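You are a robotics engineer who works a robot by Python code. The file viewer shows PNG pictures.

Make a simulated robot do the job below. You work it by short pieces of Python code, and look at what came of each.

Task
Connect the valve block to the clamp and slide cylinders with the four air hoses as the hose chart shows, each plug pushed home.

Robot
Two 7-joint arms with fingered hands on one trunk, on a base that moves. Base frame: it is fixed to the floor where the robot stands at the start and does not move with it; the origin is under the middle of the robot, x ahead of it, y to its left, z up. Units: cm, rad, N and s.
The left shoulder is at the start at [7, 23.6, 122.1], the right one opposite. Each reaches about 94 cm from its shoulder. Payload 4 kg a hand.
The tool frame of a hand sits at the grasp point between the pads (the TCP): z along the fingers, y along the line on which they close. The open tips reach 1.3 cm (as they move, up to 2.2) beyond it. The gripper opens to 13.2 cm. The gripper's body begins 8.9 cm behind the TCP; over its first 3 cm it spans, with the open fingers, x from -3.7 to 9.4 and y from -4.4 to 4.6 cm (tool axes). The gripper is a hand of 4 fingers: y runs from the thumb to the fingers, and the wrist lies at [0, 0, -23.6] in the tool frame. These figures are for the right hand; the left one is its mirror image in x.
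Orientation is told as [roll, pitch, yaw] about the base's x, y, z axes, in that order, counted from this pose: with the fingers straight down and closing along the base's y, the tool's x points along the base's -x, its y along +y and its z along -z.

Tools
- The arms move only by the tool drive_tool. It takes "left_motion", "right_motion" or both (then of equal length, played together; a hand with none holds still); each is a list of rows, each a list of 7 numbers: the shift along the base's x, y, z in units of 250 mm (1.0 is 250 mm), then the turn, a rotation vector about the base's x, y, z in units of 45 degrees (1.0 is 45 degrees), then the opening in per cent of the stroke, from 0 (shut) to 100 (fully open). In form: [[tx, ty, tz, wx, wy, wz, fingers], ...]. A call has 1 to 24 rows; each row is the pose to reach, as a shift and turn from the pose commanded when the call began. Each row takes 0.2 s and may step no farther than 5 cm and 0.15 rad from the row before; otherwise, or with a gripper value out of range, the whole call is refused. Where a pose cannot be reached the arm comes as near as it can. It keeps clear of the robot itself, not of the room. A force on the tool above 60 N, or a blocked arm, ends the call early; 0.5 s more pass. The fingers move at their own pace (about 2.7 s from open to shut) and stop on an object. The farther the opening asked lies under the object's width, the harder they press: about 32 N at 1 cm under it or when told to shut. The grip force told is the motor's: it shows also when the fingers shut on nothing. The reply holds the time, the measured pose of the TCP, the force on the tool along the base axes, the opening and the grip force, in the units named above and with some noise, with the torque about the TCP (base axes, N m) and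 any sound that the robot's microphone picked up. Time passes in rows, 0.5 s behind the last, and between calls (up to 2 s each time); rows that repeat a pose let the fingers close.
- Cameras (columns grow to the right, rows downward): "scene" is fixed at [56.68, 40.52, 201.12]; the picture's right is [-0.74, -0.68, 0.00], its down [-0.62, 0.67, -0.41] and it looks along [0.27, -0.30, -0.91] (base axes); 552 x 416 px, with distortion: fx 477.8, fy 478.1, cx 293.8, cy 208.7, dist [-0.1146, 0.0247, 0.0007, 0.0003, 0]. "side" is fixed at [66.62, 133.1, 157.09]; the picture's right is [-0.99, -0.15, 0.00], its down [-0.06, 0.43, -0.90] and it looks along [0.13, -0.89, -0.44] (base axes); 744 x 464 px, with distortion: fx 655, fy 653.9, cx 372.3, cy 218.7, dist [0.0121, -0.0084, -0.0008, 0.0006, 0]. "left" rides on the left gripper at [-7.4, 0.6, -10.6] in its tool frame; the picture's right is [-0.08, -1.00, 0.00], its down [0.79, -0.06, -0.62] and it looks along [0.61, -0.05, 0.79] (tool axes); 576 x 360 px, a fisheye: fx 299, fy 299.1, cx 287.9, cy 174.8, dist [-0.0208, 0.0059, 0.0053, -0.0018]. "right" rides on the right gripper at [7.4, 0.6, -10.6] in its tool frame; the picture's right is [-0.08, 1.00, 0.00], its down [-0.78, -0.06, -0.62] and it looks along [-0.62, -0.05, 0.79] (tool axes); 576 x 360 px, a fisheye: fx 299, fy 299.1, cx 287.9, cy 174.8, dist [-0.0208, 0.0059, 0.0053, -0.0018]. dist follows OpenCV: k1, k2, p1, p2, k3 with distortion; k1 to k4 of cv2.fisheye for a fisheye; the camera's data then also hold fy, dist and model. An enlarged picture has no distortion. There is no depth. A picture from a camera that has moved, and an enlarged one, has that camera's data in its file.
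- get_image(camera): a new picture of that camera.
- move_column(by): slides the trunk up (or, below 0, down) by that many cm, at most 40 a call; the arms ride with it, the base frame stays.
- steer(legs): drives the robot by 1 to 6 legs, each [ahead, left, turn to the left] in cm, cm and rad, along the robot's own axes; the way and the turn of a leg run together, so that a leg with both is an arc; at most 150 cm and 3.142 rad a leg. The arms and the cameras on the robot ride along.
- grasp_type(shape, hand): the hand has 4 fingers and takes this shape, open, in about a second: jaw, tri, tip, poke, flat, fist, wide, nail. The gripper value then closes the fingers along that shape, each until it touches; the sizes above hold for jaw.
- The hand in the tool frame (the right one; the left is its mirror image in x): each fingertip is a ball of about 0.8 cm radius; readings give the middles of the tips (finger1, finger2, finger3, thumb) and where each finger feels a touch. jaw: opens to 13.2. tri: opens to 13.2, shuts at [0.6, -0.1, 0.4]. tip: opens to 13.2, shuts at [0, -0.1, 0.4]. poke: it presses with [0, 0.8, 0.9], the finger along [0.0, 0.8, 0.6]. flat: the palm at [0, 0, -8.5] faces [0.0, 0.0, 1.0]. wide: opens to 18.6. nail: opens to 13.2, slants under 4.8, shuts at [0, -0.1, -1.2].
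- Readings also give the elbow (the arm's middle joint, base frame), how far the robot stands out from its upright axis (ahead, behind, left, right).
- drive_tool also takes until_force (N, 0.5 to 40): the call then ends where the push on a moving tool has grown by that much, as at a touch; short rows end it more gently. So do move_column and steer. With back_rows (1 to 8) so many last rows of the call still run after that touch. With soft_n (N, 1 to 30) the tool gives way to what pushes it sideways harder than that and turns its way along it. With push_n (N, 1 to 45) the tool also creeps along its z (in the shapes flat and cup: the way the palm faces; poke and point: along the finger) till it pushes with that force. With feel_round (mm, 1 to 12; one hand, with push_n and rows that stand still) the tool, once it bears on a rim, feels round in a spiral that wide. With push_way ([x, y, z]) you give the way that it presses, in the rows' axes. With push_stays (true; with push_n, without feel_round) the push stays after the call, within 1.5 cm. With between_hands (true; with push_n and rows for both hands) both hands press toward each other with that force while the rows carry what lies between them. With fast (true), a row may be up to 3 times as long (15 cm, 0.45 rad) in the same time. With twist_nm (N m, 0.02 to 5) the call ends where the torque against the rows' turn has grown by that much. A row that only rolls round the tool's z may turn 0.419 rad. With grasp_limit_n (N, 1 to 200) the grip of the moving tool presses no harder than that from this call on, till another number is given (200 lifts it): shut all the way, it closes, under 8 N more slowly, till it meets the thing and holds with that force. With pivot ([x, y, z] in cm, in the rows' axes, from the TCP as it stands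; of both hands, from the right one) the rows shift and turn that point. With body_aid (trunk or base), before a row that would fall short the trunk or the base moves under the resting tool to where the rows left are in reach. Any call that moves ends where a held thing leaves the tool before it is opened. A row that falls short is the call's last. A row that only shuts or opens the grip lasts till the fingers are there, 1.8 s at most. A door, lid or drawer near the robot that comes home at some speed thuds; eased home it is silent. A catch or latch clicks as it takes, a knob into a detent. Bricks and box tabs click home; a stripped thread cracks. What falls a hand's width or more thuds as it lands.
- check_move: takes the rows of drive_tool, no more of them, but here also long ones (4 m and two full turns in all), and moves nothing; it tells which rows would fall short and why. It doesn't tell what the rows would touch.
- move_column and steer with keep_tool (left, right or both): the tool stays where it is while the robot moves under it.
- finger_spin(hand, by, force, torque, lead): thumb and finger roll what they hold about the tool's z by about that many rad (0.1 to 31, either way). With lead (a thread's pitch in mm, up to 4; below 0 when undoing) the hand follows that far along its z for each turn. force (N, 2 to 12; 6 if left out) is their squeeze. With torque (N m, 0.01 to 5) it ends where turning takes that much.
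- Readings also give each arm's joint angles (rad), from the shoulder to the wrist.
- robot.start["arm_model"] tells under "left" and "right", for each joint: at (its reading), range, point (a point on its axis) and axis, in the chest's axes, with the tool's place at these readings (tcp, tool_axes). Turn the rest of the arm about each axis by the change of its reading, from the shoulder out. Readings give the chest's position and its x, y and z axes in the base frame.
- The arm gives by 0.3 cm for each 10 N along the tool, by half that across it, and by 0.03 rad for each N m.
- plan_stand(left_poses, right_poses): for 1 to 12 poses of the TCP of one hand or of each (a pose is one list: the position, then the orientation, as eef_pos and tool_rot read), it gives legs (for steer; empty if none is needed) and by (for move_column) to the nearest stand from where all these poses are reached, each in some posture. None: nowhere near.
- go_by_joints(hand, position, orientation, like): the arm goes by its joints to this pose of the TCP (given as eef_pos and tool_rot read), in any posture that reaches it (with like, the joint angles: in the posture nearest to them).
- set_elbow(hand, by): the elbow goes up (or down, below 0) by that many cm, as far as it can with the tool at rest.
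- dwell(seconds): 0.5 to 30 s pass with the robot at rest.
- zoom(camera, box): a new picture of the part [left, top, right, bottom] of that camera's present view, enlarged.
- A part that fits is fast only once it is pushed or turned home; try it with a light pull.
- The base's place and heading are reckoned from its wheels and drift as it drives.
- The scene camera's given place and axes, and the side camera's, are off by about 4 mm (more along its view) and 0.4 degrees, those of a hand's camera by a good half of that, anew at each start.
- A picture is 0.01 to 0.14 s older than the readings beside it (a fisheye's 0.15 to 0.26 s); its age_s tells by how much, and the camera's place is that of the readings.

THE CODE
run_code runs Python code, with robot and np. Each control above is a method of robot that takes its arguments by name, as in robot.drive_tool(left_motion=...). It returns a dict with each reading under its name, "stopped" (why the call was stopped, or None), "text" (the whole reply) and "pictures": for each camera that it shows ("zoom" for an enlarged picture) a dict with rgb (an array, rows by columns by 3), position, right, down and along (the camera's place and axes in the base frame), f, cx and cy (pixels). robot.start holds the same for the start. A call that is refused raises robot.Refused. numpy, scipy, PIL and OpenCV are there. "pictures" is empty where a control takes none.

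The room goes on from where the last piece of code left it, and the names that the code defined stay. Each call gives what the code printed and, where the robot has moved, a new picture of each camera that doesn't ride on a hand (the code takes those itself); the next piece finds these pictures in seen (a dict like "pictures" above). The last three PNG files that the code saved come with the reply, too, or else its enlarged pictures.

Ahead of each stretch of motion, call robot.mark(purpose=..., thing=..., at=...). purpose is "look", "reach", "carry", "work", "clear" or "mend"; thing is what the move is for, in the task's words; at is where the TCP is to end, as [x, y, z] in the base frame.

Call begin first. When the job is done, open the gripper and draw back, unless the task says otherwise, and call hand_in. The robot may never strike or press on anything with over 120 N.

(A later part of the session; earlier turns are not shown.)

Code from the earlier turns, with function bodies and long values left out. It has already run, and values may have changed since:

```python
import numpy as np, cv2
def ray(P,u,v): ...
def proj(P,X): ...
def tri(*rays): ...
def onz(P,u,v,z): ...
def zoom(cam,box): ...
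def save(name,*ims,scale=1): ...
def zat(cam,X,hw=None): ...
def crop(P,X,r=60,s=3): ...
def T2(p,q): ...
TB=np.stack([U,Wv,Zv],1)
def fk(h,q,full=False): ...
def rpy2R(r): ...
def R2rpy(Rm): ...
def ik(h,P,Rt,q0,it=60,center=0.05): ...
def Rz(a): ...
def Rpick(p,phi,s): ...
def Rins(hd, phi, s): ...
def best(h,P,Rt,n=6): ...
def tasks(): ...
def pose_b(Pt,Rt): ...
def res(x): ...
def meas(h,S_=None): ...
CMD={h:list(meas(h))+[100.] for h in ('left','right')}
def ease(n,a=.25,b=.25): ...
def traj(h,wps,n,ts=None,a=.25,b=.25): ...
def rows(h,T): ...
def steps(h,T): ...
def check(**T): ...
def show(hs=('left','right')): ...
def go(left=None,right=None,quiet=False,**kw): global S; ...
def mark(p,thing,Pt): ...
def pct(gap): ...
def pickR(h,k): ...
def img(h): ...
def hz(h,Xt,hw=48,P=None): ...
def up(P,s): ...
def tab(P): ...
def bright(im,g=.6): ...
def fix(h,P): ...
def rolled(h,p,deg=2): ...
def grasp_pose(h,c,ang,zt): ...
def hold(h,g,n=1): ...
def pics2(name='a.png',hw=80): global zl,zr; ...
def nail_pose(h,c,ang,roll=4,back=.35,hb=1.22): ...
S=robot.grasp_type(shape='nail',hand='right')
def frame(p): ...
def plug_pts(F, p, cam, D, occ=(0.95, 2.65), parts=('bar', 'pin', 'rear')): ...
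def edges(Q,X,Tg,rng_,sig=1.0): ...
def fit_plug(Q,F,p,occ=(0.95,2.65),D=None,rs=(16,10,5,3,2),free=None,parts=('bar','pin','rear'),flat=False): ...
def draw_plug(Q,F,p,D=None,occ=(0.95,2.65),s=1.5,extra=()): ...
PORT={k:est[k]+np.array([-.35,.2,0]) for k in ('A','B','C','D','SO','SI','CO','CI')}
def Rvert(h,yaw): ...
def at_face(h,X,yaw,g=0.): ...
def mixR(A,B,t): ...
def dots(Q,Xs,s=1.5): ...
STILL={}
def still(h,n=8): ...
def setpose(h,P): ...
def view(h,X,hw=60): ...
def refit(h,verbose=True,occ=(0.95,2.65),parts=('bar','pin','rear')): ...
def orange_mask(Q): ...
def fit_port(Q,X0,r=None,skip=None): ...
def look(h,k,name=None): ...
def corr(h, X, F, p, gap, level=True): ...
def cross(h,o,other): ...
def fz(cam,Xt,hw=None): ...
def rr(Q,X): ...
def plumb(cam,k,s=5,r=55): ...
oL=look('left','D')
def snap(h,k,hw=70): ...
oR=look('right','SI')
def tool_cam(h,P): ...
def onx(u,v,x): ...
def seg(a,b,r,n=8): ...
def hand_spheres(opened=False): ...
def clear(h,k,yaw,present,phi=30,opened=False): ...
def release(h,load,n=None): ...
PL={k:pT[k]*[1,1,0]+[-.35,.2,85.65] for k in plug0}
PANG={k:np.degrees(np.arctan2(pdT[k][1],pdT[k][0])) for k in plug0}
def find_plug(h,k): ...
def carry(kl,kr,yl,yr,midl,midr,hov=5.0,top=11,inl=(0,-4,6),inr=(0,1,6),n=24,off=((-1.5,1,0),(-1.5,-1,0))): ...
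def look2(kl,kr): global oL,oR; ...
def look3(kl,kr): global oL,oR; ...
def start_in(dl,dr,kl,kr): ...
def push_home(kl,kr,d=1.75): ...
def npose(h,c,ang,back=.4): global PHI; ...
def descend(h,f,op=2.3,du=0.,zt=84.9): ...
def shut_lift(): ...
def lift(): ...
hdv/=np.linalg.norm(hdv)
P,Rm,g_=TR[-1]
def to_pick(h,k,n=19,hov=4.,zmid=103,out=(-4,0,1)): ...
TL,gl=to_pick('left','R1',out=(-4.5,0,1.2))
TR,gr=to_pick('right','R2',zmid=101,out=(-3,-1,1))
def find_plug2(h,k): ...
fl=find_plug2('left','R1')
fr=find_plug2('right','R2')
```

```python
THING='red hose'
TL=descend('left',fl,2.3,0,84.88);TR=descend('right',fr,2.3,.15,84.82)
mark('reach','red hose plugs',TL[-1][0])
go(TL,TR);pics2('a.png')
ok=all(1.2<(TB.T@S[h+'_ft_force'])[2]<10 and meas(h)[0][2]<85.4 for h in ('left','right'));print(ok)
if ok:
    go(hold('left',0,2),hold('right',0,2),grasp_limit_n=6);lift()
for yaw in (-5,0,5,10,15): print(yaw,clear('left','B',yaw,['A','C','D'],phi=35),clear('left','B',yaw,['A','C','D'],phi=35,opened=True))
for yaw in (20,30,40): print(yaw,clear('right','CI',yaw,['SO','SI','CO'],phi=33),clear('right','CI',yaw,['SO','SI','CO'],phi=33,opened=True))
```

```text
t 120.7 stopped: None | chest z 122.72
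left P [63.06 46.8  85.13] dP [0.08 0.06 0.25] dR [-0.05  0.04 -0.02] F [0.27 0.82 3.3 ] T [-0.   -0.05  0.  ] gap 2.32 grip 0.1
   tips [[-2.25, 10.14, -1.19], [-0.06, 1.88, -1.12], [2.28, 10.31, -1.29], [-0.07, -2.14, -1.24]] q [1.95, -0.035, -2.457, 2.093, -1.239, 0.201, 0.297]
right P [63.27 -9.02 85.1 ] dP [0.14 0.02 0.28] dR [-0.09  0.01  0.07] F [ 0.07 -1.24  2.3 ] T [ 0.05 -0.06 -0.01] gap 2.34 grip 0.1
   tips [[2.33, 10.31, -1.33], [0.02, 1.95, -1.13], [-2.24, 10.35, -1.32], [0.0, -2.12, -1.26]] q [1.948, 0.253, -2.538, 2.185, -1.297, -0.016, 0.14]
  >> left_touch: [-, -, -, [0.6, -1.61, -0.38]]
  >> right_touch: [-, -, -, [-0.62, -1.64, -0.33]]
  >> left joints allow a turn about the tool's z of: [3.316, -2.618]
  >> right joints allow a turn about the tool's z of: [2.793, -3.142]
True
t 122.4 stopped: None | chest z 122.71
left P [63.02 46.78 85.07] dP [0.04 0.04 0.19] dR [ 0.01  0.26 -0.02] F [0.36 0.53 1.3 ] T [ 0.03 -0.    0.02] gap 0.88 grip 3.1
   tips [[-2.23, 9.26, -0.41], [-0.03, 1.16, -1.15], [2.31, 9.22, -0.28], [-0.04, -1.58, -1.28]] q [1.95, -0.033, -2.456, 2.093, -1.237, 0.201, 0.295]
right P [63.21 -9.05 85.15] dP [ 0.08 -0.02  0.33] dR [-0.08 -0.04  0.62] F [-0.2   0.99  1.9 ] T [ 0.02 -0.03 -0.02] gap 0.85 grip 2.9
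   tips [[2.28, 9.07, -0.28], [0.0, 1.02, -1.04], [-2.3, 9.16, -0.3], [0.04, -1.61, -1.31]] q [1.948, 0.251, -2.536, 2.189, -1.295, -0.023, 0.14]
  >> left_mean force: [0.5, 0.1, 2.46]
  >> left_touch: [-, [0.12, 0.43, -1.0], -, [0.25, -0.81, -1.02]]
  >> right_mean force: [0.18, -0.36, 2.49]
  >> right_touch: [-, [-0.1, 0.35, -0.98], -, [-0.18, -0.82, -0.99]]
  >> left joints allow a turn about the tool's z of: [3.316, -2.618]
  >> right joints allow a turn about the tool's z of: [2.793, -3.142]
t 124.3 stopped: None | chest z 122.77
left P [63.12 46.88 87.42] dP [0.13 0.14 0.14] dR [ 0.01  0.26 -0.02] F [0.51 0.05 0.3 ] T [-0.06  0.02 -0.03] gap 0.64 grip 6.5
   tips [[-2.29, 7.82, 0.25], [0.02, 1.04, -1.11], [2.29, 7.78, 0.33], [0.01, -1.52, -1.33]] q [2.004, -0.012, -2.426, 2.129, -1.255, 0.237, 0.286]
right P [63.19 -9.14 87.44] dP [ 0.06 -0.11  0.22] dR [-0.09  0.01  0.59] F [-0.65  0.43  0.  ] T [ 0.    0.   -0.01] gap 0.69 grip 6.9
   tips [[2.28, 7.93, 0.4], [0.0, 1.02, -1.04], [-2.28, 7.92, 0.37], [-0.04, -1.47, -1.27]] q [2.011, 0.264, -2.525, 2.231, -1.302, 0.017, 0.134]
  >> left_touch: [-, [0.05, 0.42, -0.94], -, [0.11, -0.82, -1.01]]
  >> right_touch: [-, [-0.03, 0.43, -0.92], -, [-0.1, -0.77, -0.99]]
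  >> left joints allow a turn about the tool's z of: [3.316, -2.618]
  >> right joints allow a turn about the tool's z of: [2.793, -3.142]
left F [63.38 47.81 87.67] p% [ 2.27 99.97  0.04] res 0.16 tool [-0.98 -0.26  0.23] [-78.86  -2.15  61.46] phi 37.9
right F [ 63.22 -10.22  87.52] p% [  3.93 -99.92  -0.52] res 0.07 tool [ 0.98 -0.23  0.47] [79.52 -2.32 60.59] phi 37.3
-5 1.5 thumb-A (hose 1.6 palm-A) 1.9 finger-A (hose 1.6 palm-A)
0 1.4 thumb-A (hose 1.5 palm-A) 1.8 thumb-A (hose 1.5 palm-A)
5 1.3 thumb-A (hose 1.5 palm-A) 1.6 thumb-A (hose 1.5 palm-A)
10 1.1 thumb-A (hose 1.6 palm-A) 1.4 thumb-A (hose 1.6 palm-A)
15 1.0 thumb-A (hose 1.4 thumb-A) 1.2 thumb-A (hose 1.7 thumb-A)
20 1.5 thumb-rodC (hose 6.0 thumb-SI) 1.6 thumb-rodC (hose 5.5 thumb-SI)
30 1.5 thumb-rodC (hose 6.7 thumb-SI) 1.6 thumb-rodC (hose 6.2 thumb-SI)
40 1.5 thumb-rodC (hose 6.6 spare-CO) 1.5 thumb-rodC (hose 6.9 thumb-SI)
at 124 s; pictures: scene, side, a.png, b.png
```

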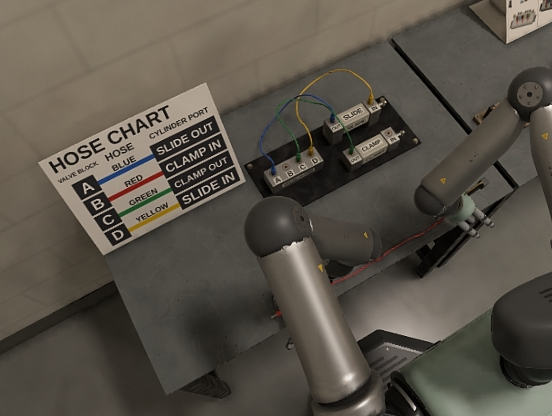

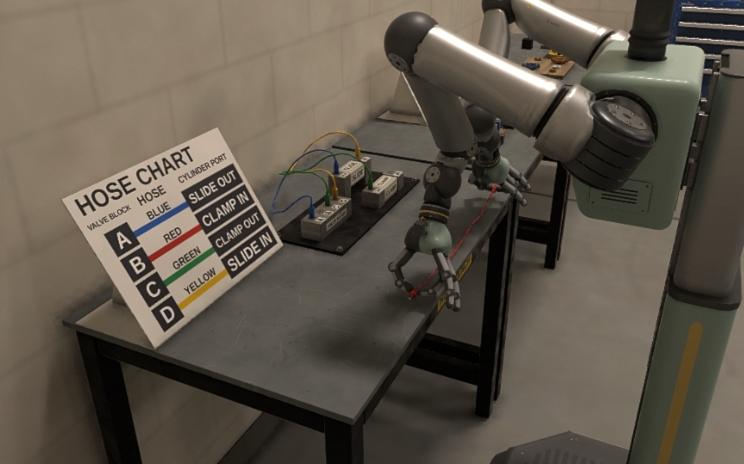

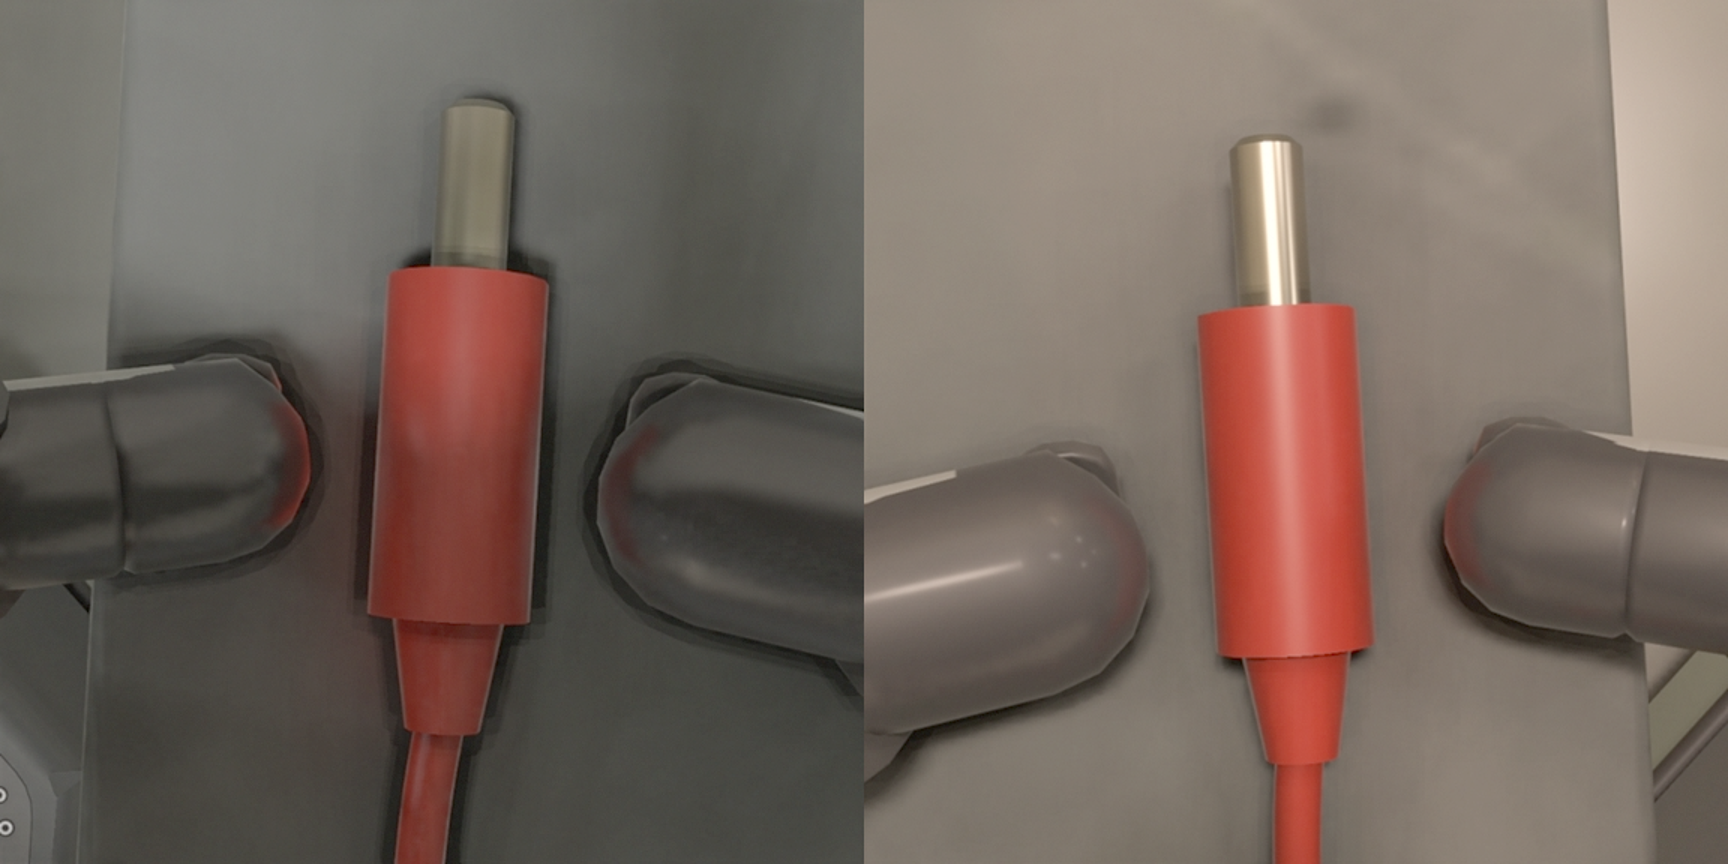

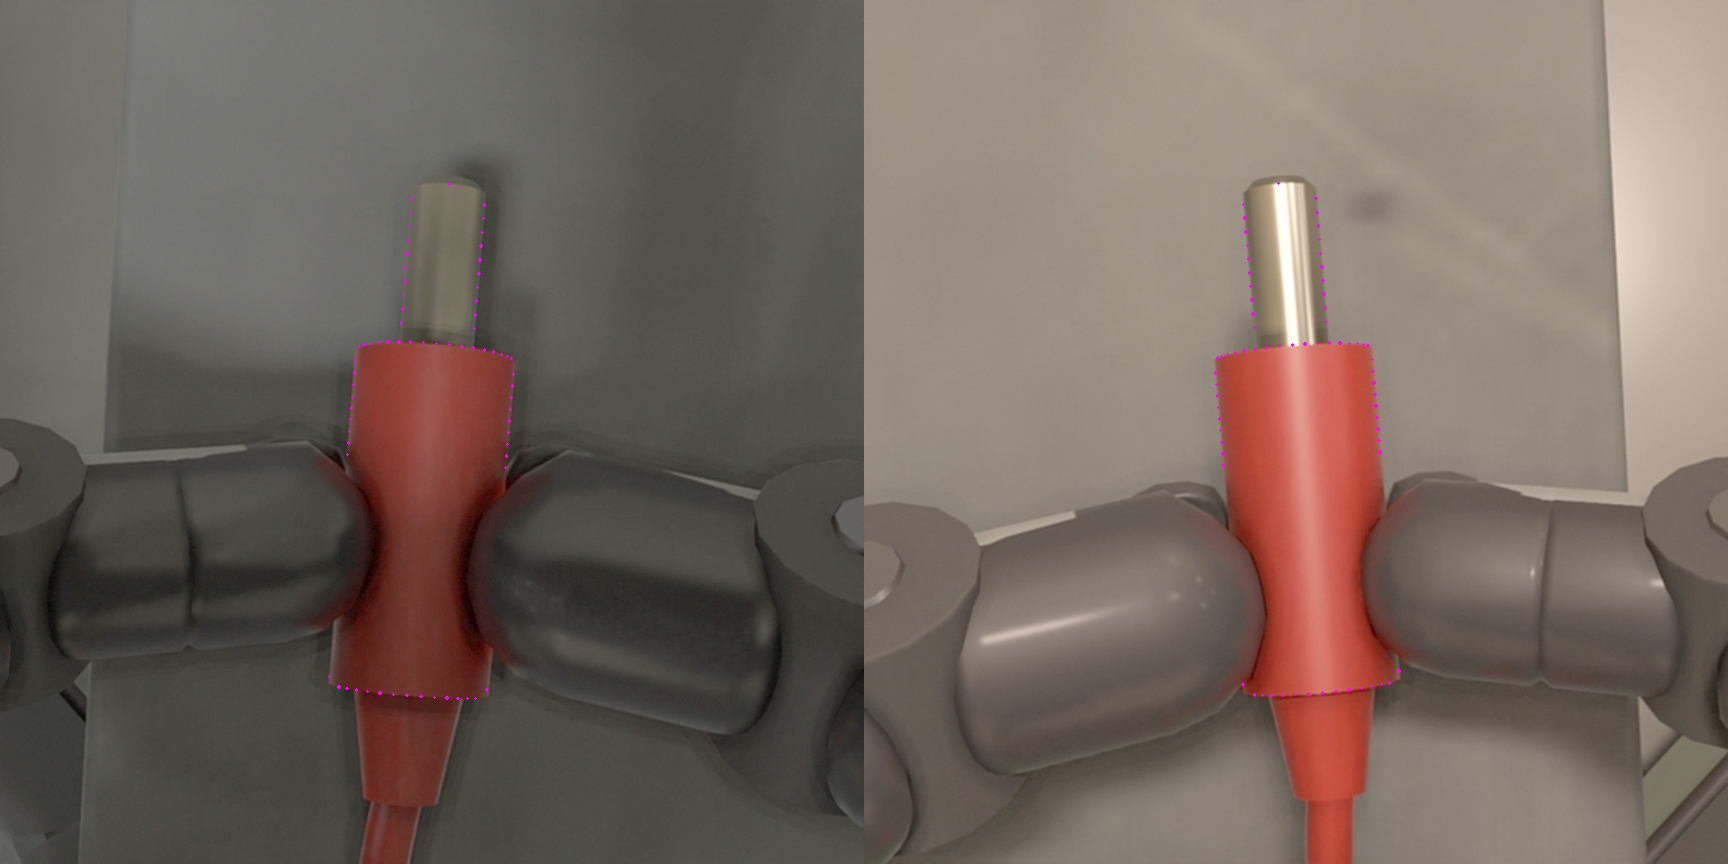

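```python
PB=PORT['B'].copy();PORT['B']=PB+[-1.3,-.3,.4]
TL,TR=carry('B','CI',15,30,[75,37,104],[74,-5,104],inl=(0,-3,6),inr=(0,2,6),off=((-1.,.5,0),(-1.5,-1,0)))
PORT['B']=PB
t=robot.check_move(left_motion=rows('left',TL),right_motion=rows('right',TR))['text'].split('\n')[0];print(t,steps('left',TL),steps('right',TR))
if t.startswith('every'):
    mark('carry','red hose',TL[-1][0]);go(TL,TR);look2('B','CI')
```

```text
[55, 55, 53, 52, 50, 49, 48, 46, 45, 44, 43, 42, 40, 38, 36, 34, 32, 31, 30, 29, 29, 28, 28, 28]
every row is in reach (np.float64(3.74), 0.101) (np.float64(2.6), 0.104)
t 130.0 stopped: None | chest z 122.75
left P [94.49 26.09 96.72] dP [ 0.28  0.13 -0.  ] dR [-0.12 -0.11 -0.22] F [ 0.04  0.22 -0.4 ] T [ 0.01 -0.03  0.02] gap 0.6 grip 6.4
   tips [[-2.35, 7.69, 0.37], [0.02, 1.04, -1.11], [2.27, 7.65, 0.36], [0.01, -1.52, -1.33]] q [1.691, 0.595, -2.004, 1.398, -0.319, 0.489, -0.162]
right P [90.73 -2.16 96.56] dP [ 0.05 -0.02  0.09] dR [-0.37 -0.11 -0.18] F [-0.07  0.92 -0.7 ] T [0.04 0.02 0.02] gap 0.55 grip 7.2
   tips [[2.27, 7.67, 0.45], [0.03, 1.04, -0.96], [-2.3, 7.8, 0.4], [-0.04, -1.47, -1.27]] q [1.751, 1.115, -2.033, 1.613, -0.403, 0.471, -0.284]
  >> left_touch: [-, [0.02, 0.41, -0.88], -, [0.13, -0.79, -0.79]]
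  >> right_touch: [-, [0.04, 0.44, -0.84], -, [-0.06, -0.77, -0.8]]
  >> left joints allow a turn about the tool's z of: [3.142, -3.84]
  >> right joints allow a turn about the tool's z of: [3.491, -2.793]
left F [94.65 26.35 95.79] p% [ -1.78   5.23 -99.85] res 0.22 tool [-0.98 -0.29  0.26] [-82.19  -1.76  56.94] phi 34.7
   B port [95.77 26.51 90.3 ] res 0.07 | port-tip [ 1.14  0.09 -4.08] | tool [94.5  25.89 96.74] cmd [94.2  25.95 96.72] sd [0. 0. 0.]
right F [90.67 -2.58 95.57] p% [ -3.16  -6.96 -99.71] res 0.1 tool [ 1.03 -0.24  0.46] [83.63 -2.72 54.75] phi 33.2
   CI port [90.71 -2.6  90.48] res 0.1 | port-tip [ 0.08  0.07 -3.68] | tool [90.62 -2.23 96.67] cmd [90.69 -2.14 96.47] sd [0. 0. 0.]
at 130 s; pictures: scene, side, a.png, b.png, c.png
```

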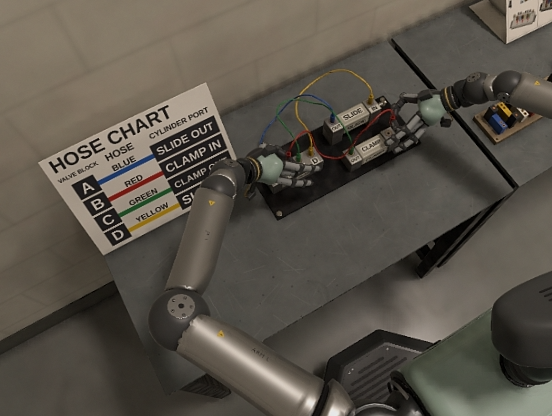

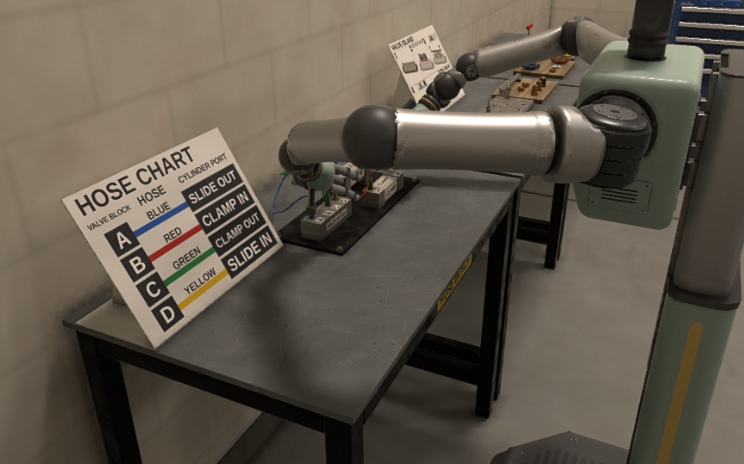

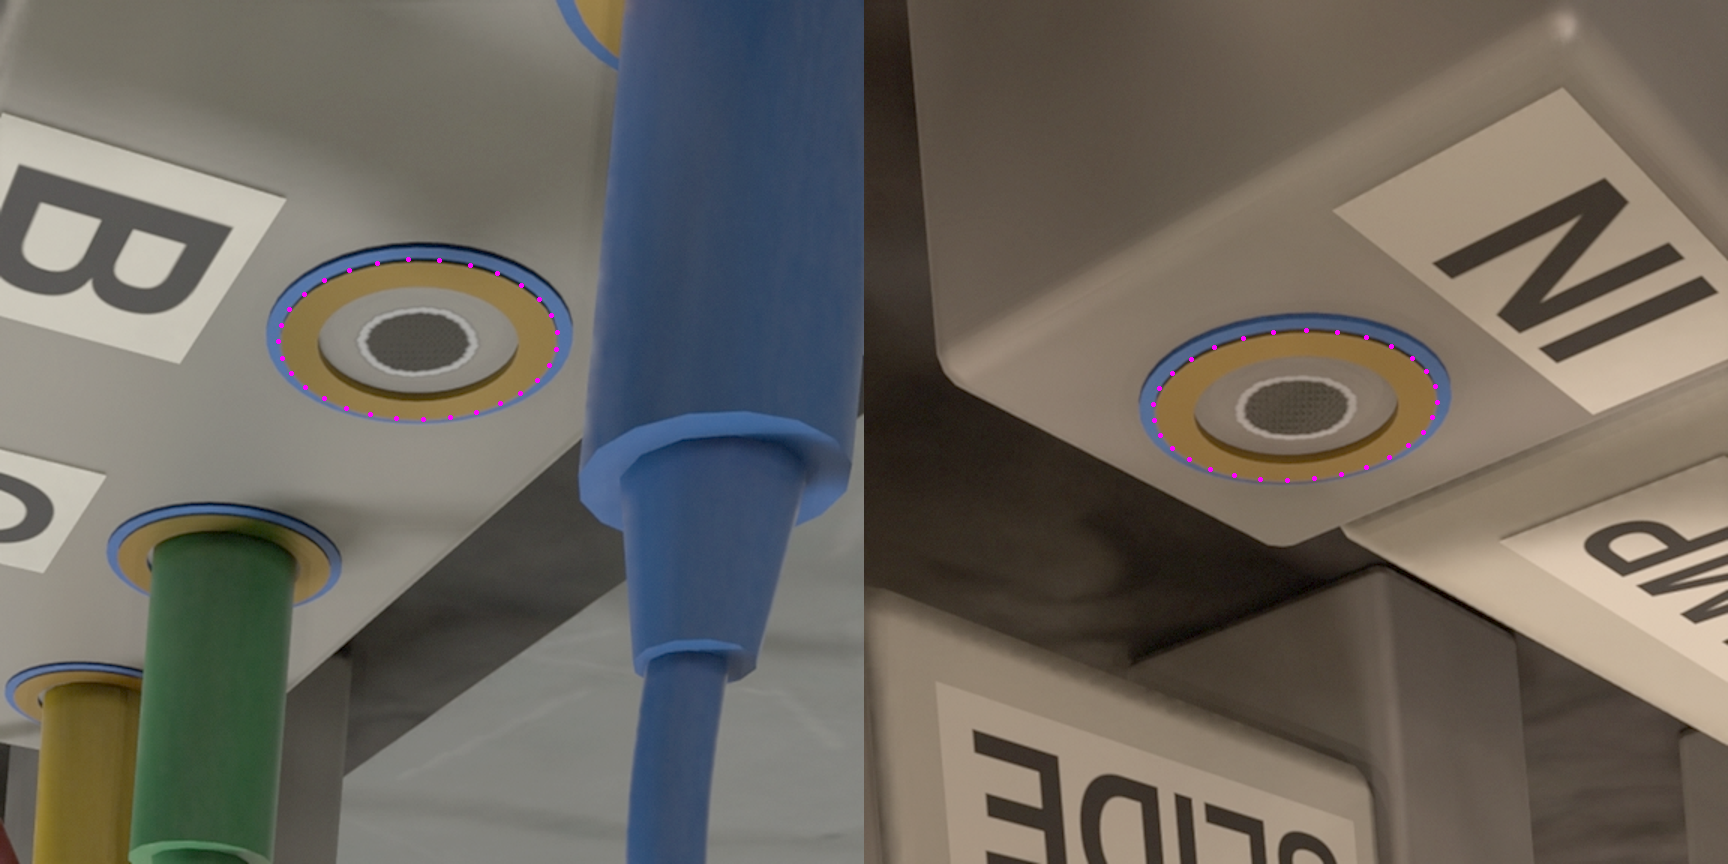

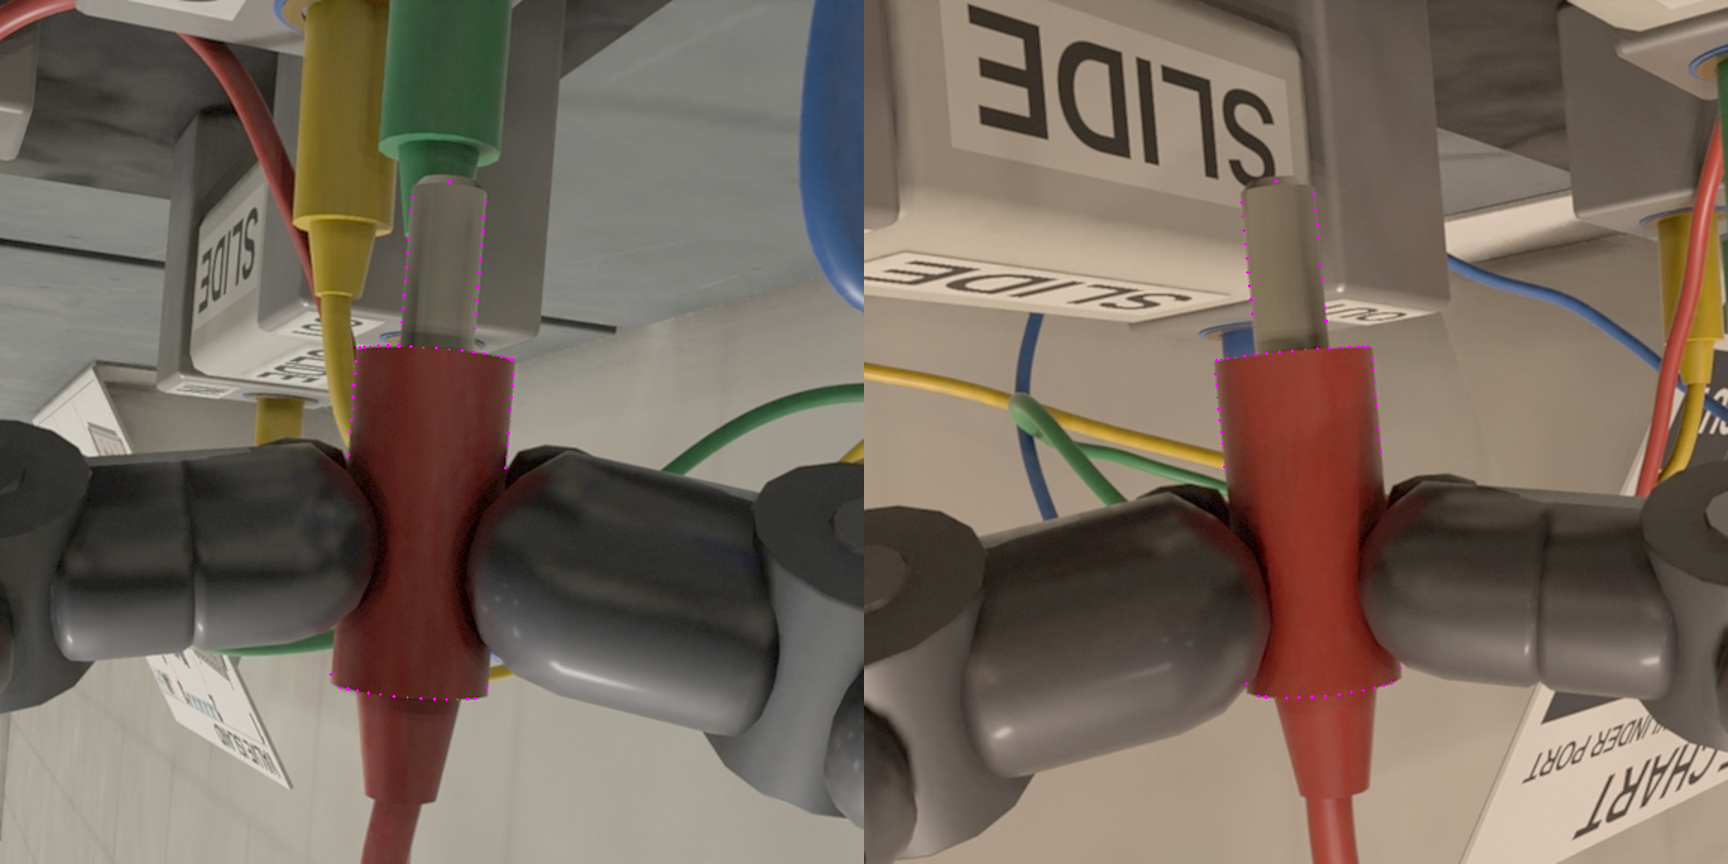

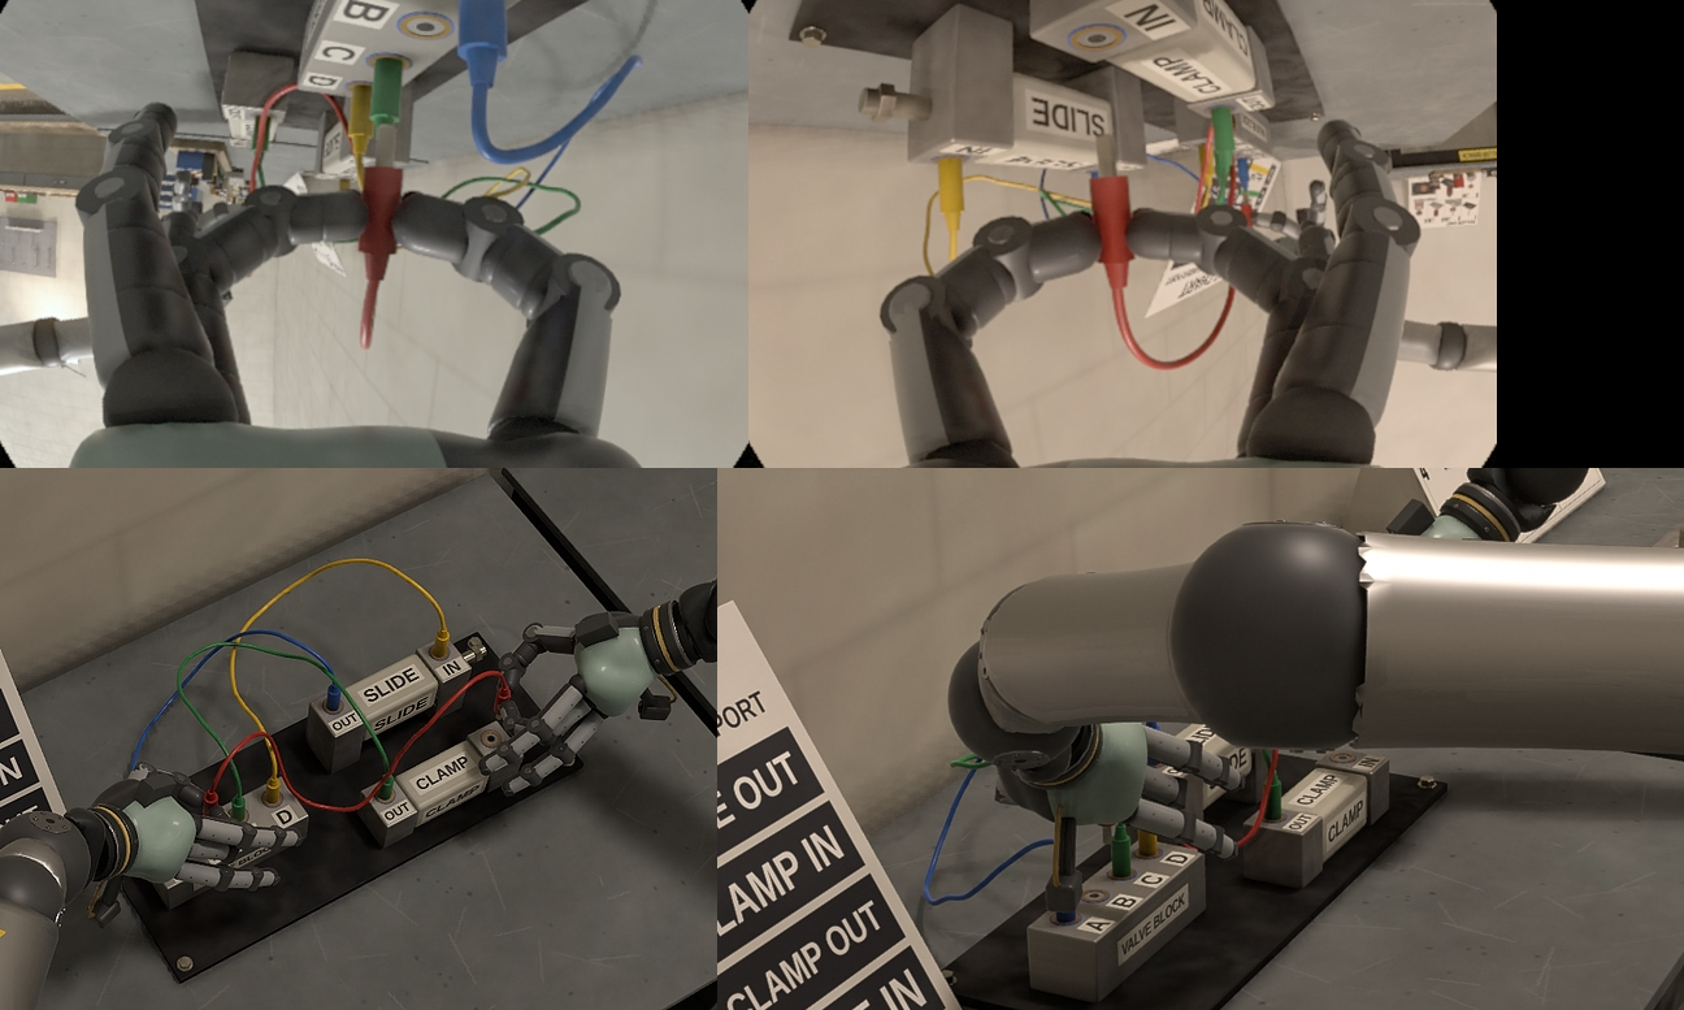

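```python
eL=corr('left',*oL[:3],.7);eR=corr('right',*oR[:3],.7)
XB=oL[0].copy()
mark('carry','red hose',eL[0])
go(traj('left',[eL],5),traj('right',[eR],5))
look3('B','CI')
save('b.png',np.hstack([plumb('scene','B',7,60)[0],plumb('scene','CI',7,60)[0]]),np.hstack([bright(zoom('side',[280,170,370,240])['rgb'][:360]),bright(STILL['left']['full']['rgb'])]))
save('c.png',np.hstack([oL[4],oR[4]]))
```

```text
t 131.5 stopped: None | chest z 122.76
left P [95.41 26.28 93.5 ] dP [0.11 0.11 0.14] dR [-0.13 -0.24 -0.05] F [ 0.28 -0.23 -0.7 ] T [ 0.01  0.01 -0.02] gap 0.6 grip 6.6
   tips [[-2.35, 7.69, 0.37], [0.02, 1.04, -1.11], [2.27, 7.65, 0.36], [0.01, -1.52, -1.33]] q [1.602, 0.576, -2.018, 1.316, -0.211, 0.517, -0.195]
right P [90.74 -2.32 93.73] dP [ 0.05 -0.08  0.21] dR [-0.03 -0.26 -0.25] F [ 0.71  0.74 -0.6 ] T [-0.01  0.01 -0.01] gap 0.55 grip 6.7
   tips [[2.27, 7.67, 0.45], [0.03, 1.04, -0.96], [-2.3, 7.8, 0.4], [-0.04, -1.47, -1.27]] q [1.621, 1.121, -2.016, 1.569, -0.253, 0.508, -0.305]
  >> left_touch: [-, [0.02, 0.42, -0.77], -, [0.08, -0.79, -0.88]]
  >> right_touch: [-, [0.03, 0.42, -0.73], -, [0.02, -0.78, -0.85]]
  >> left joints allow a turn about the tool's z of: [3.142, -4.014]
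  >> right joints allow a turn about the tool's z of: [3.491, -2.793]
left F [95.65 26.6  92.55] p% [  0.4    2.69 -99.96] res 0.32 tool [-1.03 -0.28  0.21] [-83.59  -2.82  54.82] phi 33.3
   B port [95.6  26.68 90.52] res 0.18 | port-tip [-0.06  0.04 -0.61] | tool [95.51 26.14 93.52] cmd [95.3  26.17 93.36] sd [0. 0. 0.]
right F [90.74 -2.44 92.52] p% [   0.67    0.73 -100.  ] res 0.11 tool [ 1.02 -0.25  0.47] [83.31 -2.88 55.24] phi 33.5
   CI port [90.73 -2.42 90.4 ] res 0.35 | port-tip [-0.02  0.   -0.7 ] | tool [90.64 -2.19 93.64] cmd [90.69 -2.24 93.52] sd [0. 0. 0.]
at 132 s; pictures: scene, side, a.png, b.png, c.png
```

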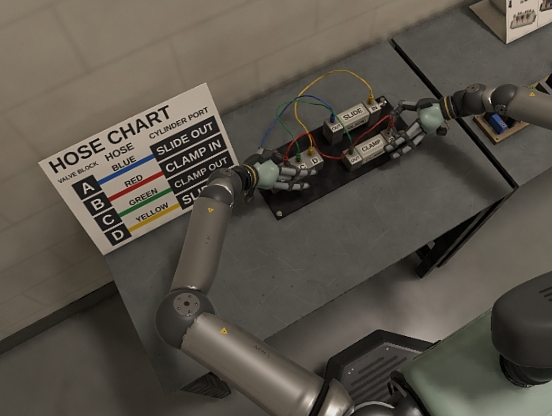

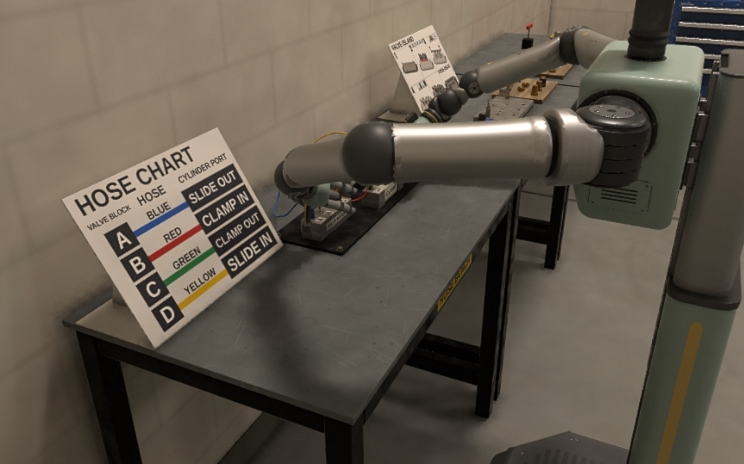

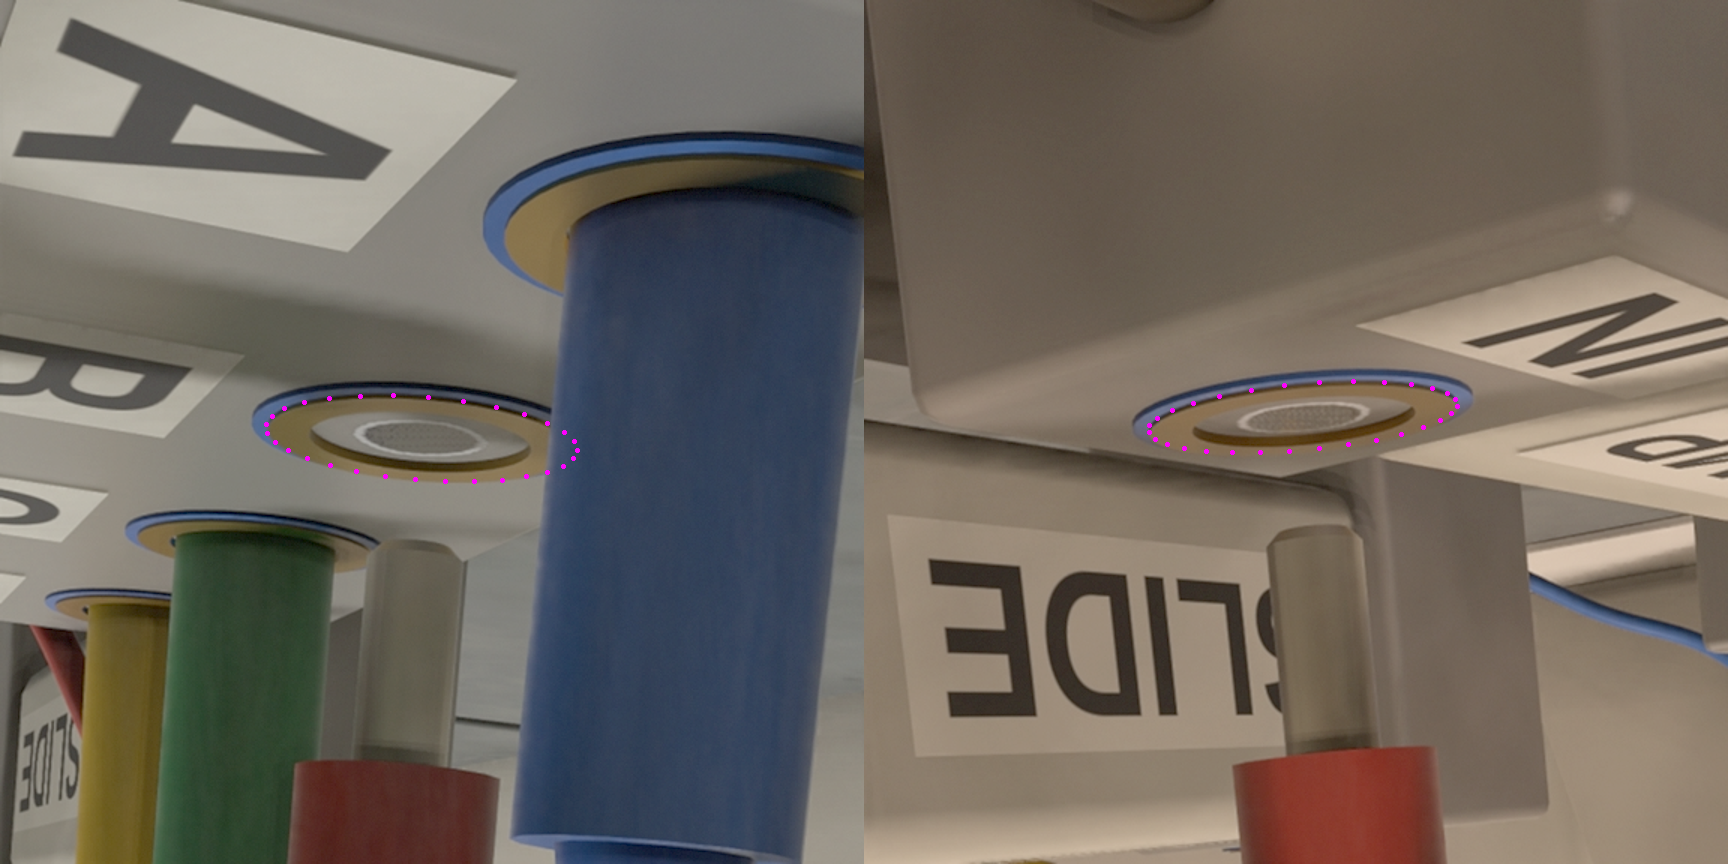

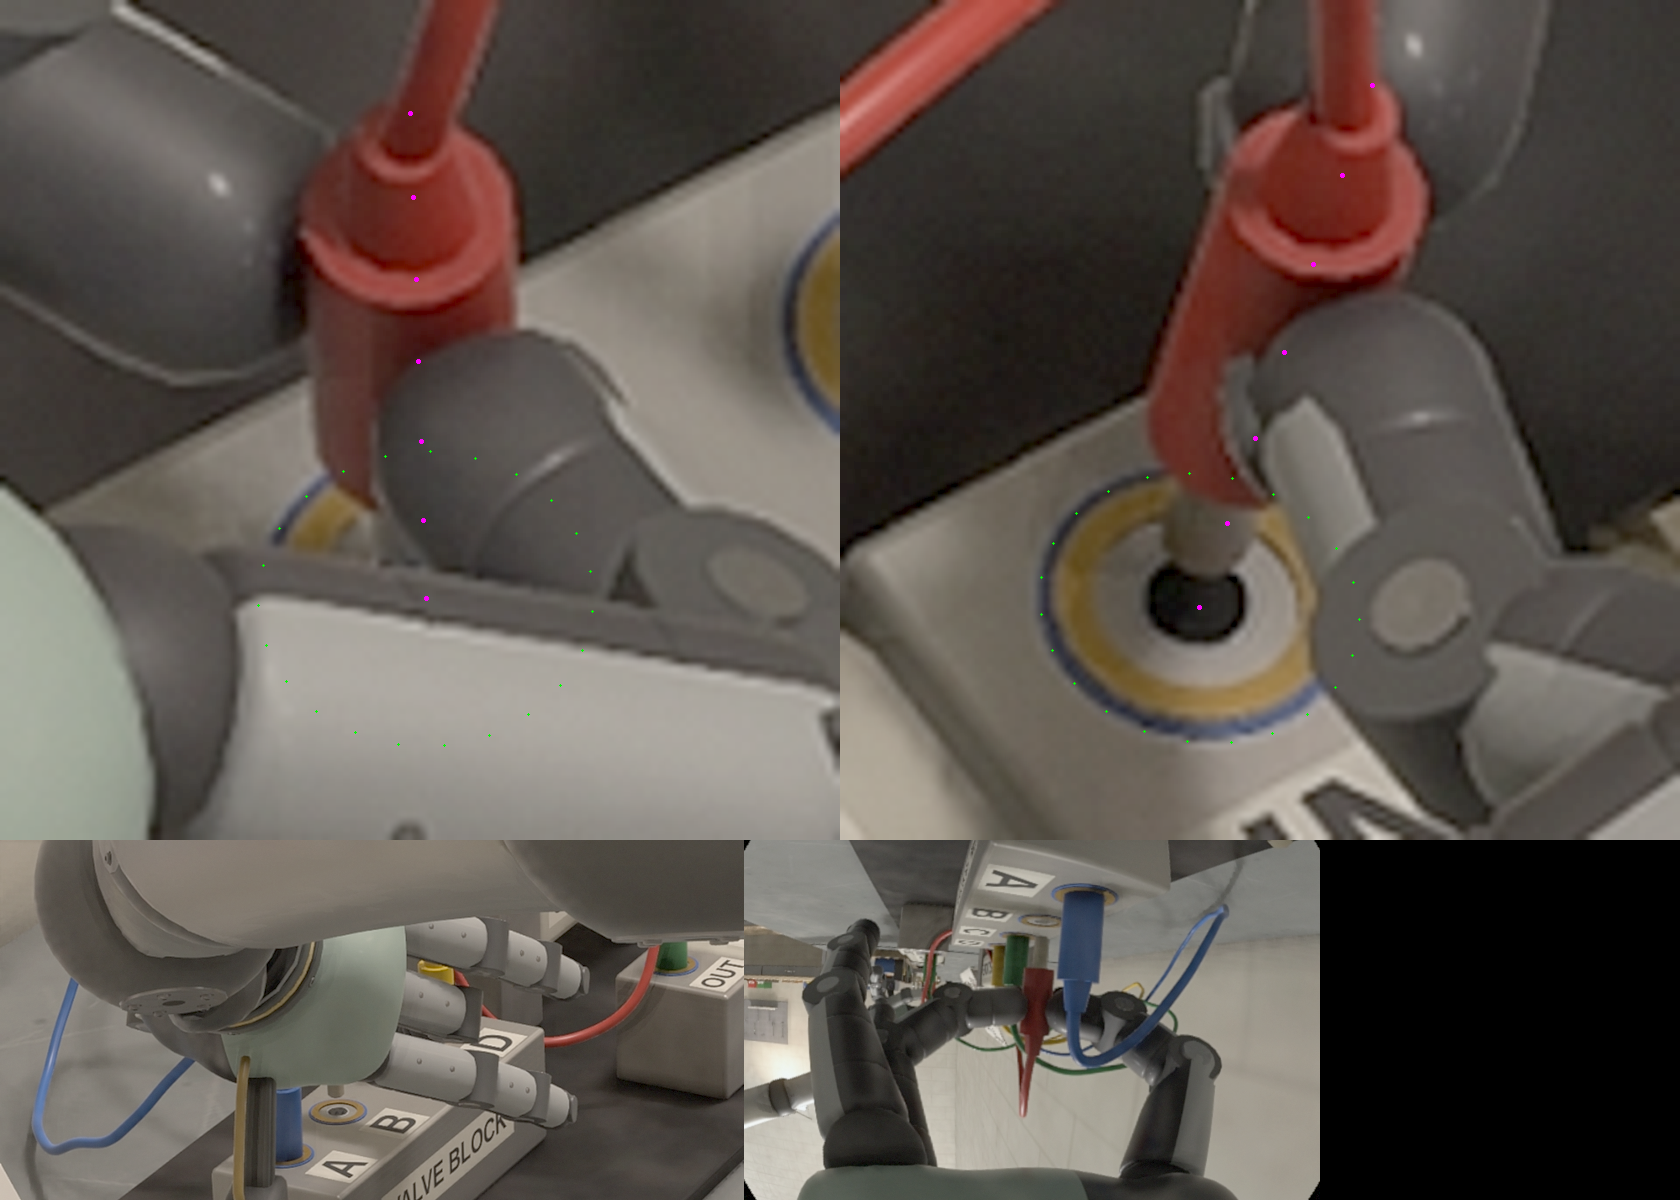

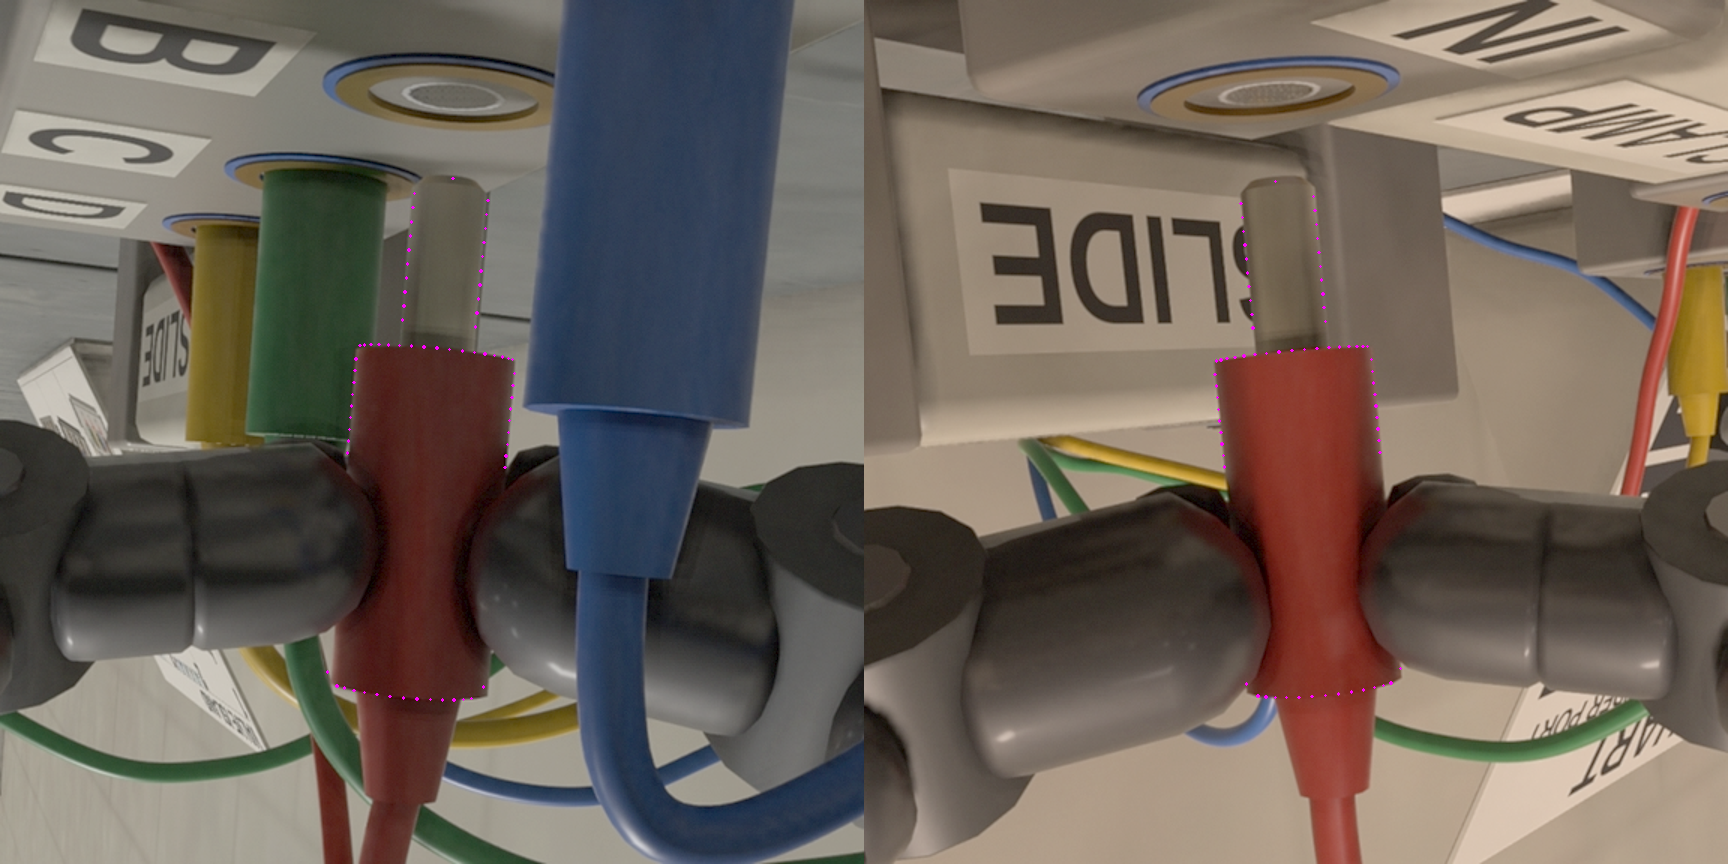

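```python
mark('work','red plugs into B and CLAMP IN',CMD['left'][0]-[0,0,2.2])
ok=start_in((-.03,.02),(-.05,-.04),'B','CI');print(ok)
save('b.png',np.hstack([bright(zoom('side',[280,170,370,240])['rgb'][:360]),bright(STILL['left']['full']['rgb'])]))
```

```text
t 133.4 stopped: None | chest z 122.81
left P [95.34 26.35 92.39] dP [0.06 0.16 0.29] dR [-0.11 -0.3  -0.02] F [0.64 0.3  3.1 ] T [ 0.02 -0.03 -0.01] gap 0.59 grip 12.8
   tips [[-2.29, 7.84, 0.42], [0.02, 1.04, -1.11], [2.27, 7.65, 0.36], [0.01, -1.52, -1.33]] q [1.58, 0.569, -2.018, 1.299, -0.201, 0.515, -0.206]
right P [90.62 -2.39 92.48] dP [-0.02 -0.11  0.31] dR [-0.18 -0.28 -0.22] F [-0.04 -0.22  3.6 ] T [-0.03  0.02  0.01] gap 0.61 grip 12.9
   tips [[2.31, 7.84, 0.39], [0.01, 1.04, -1.03], [-2.3, 7.8, 0.4], [-0.04, -1.47, -1.27]] q [1.592, 1.11, -2.016, 1.552, -0.23, 0.51, -0.314]
  >> left_touch: [-, [-0.05, 0.34, -0.7], -, [0.0, -0.84, -0.7]]
  >> right_touch: [-, [0.02, 0.38, -0.77], -, [-0.01, -0.82, -0.75]]
  >> left joints allow a turn about the tool's z of: [3.142, -4.189]
  >> right joints allow a turn about the tool's z of: [3.491, -2.793]
left went 1.11 of 1.26 Fz 3.1
right went 1.25 of 1.35 Fz 3.6
True
at 133 s; pictures: scene, side, a.png, b.png
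```

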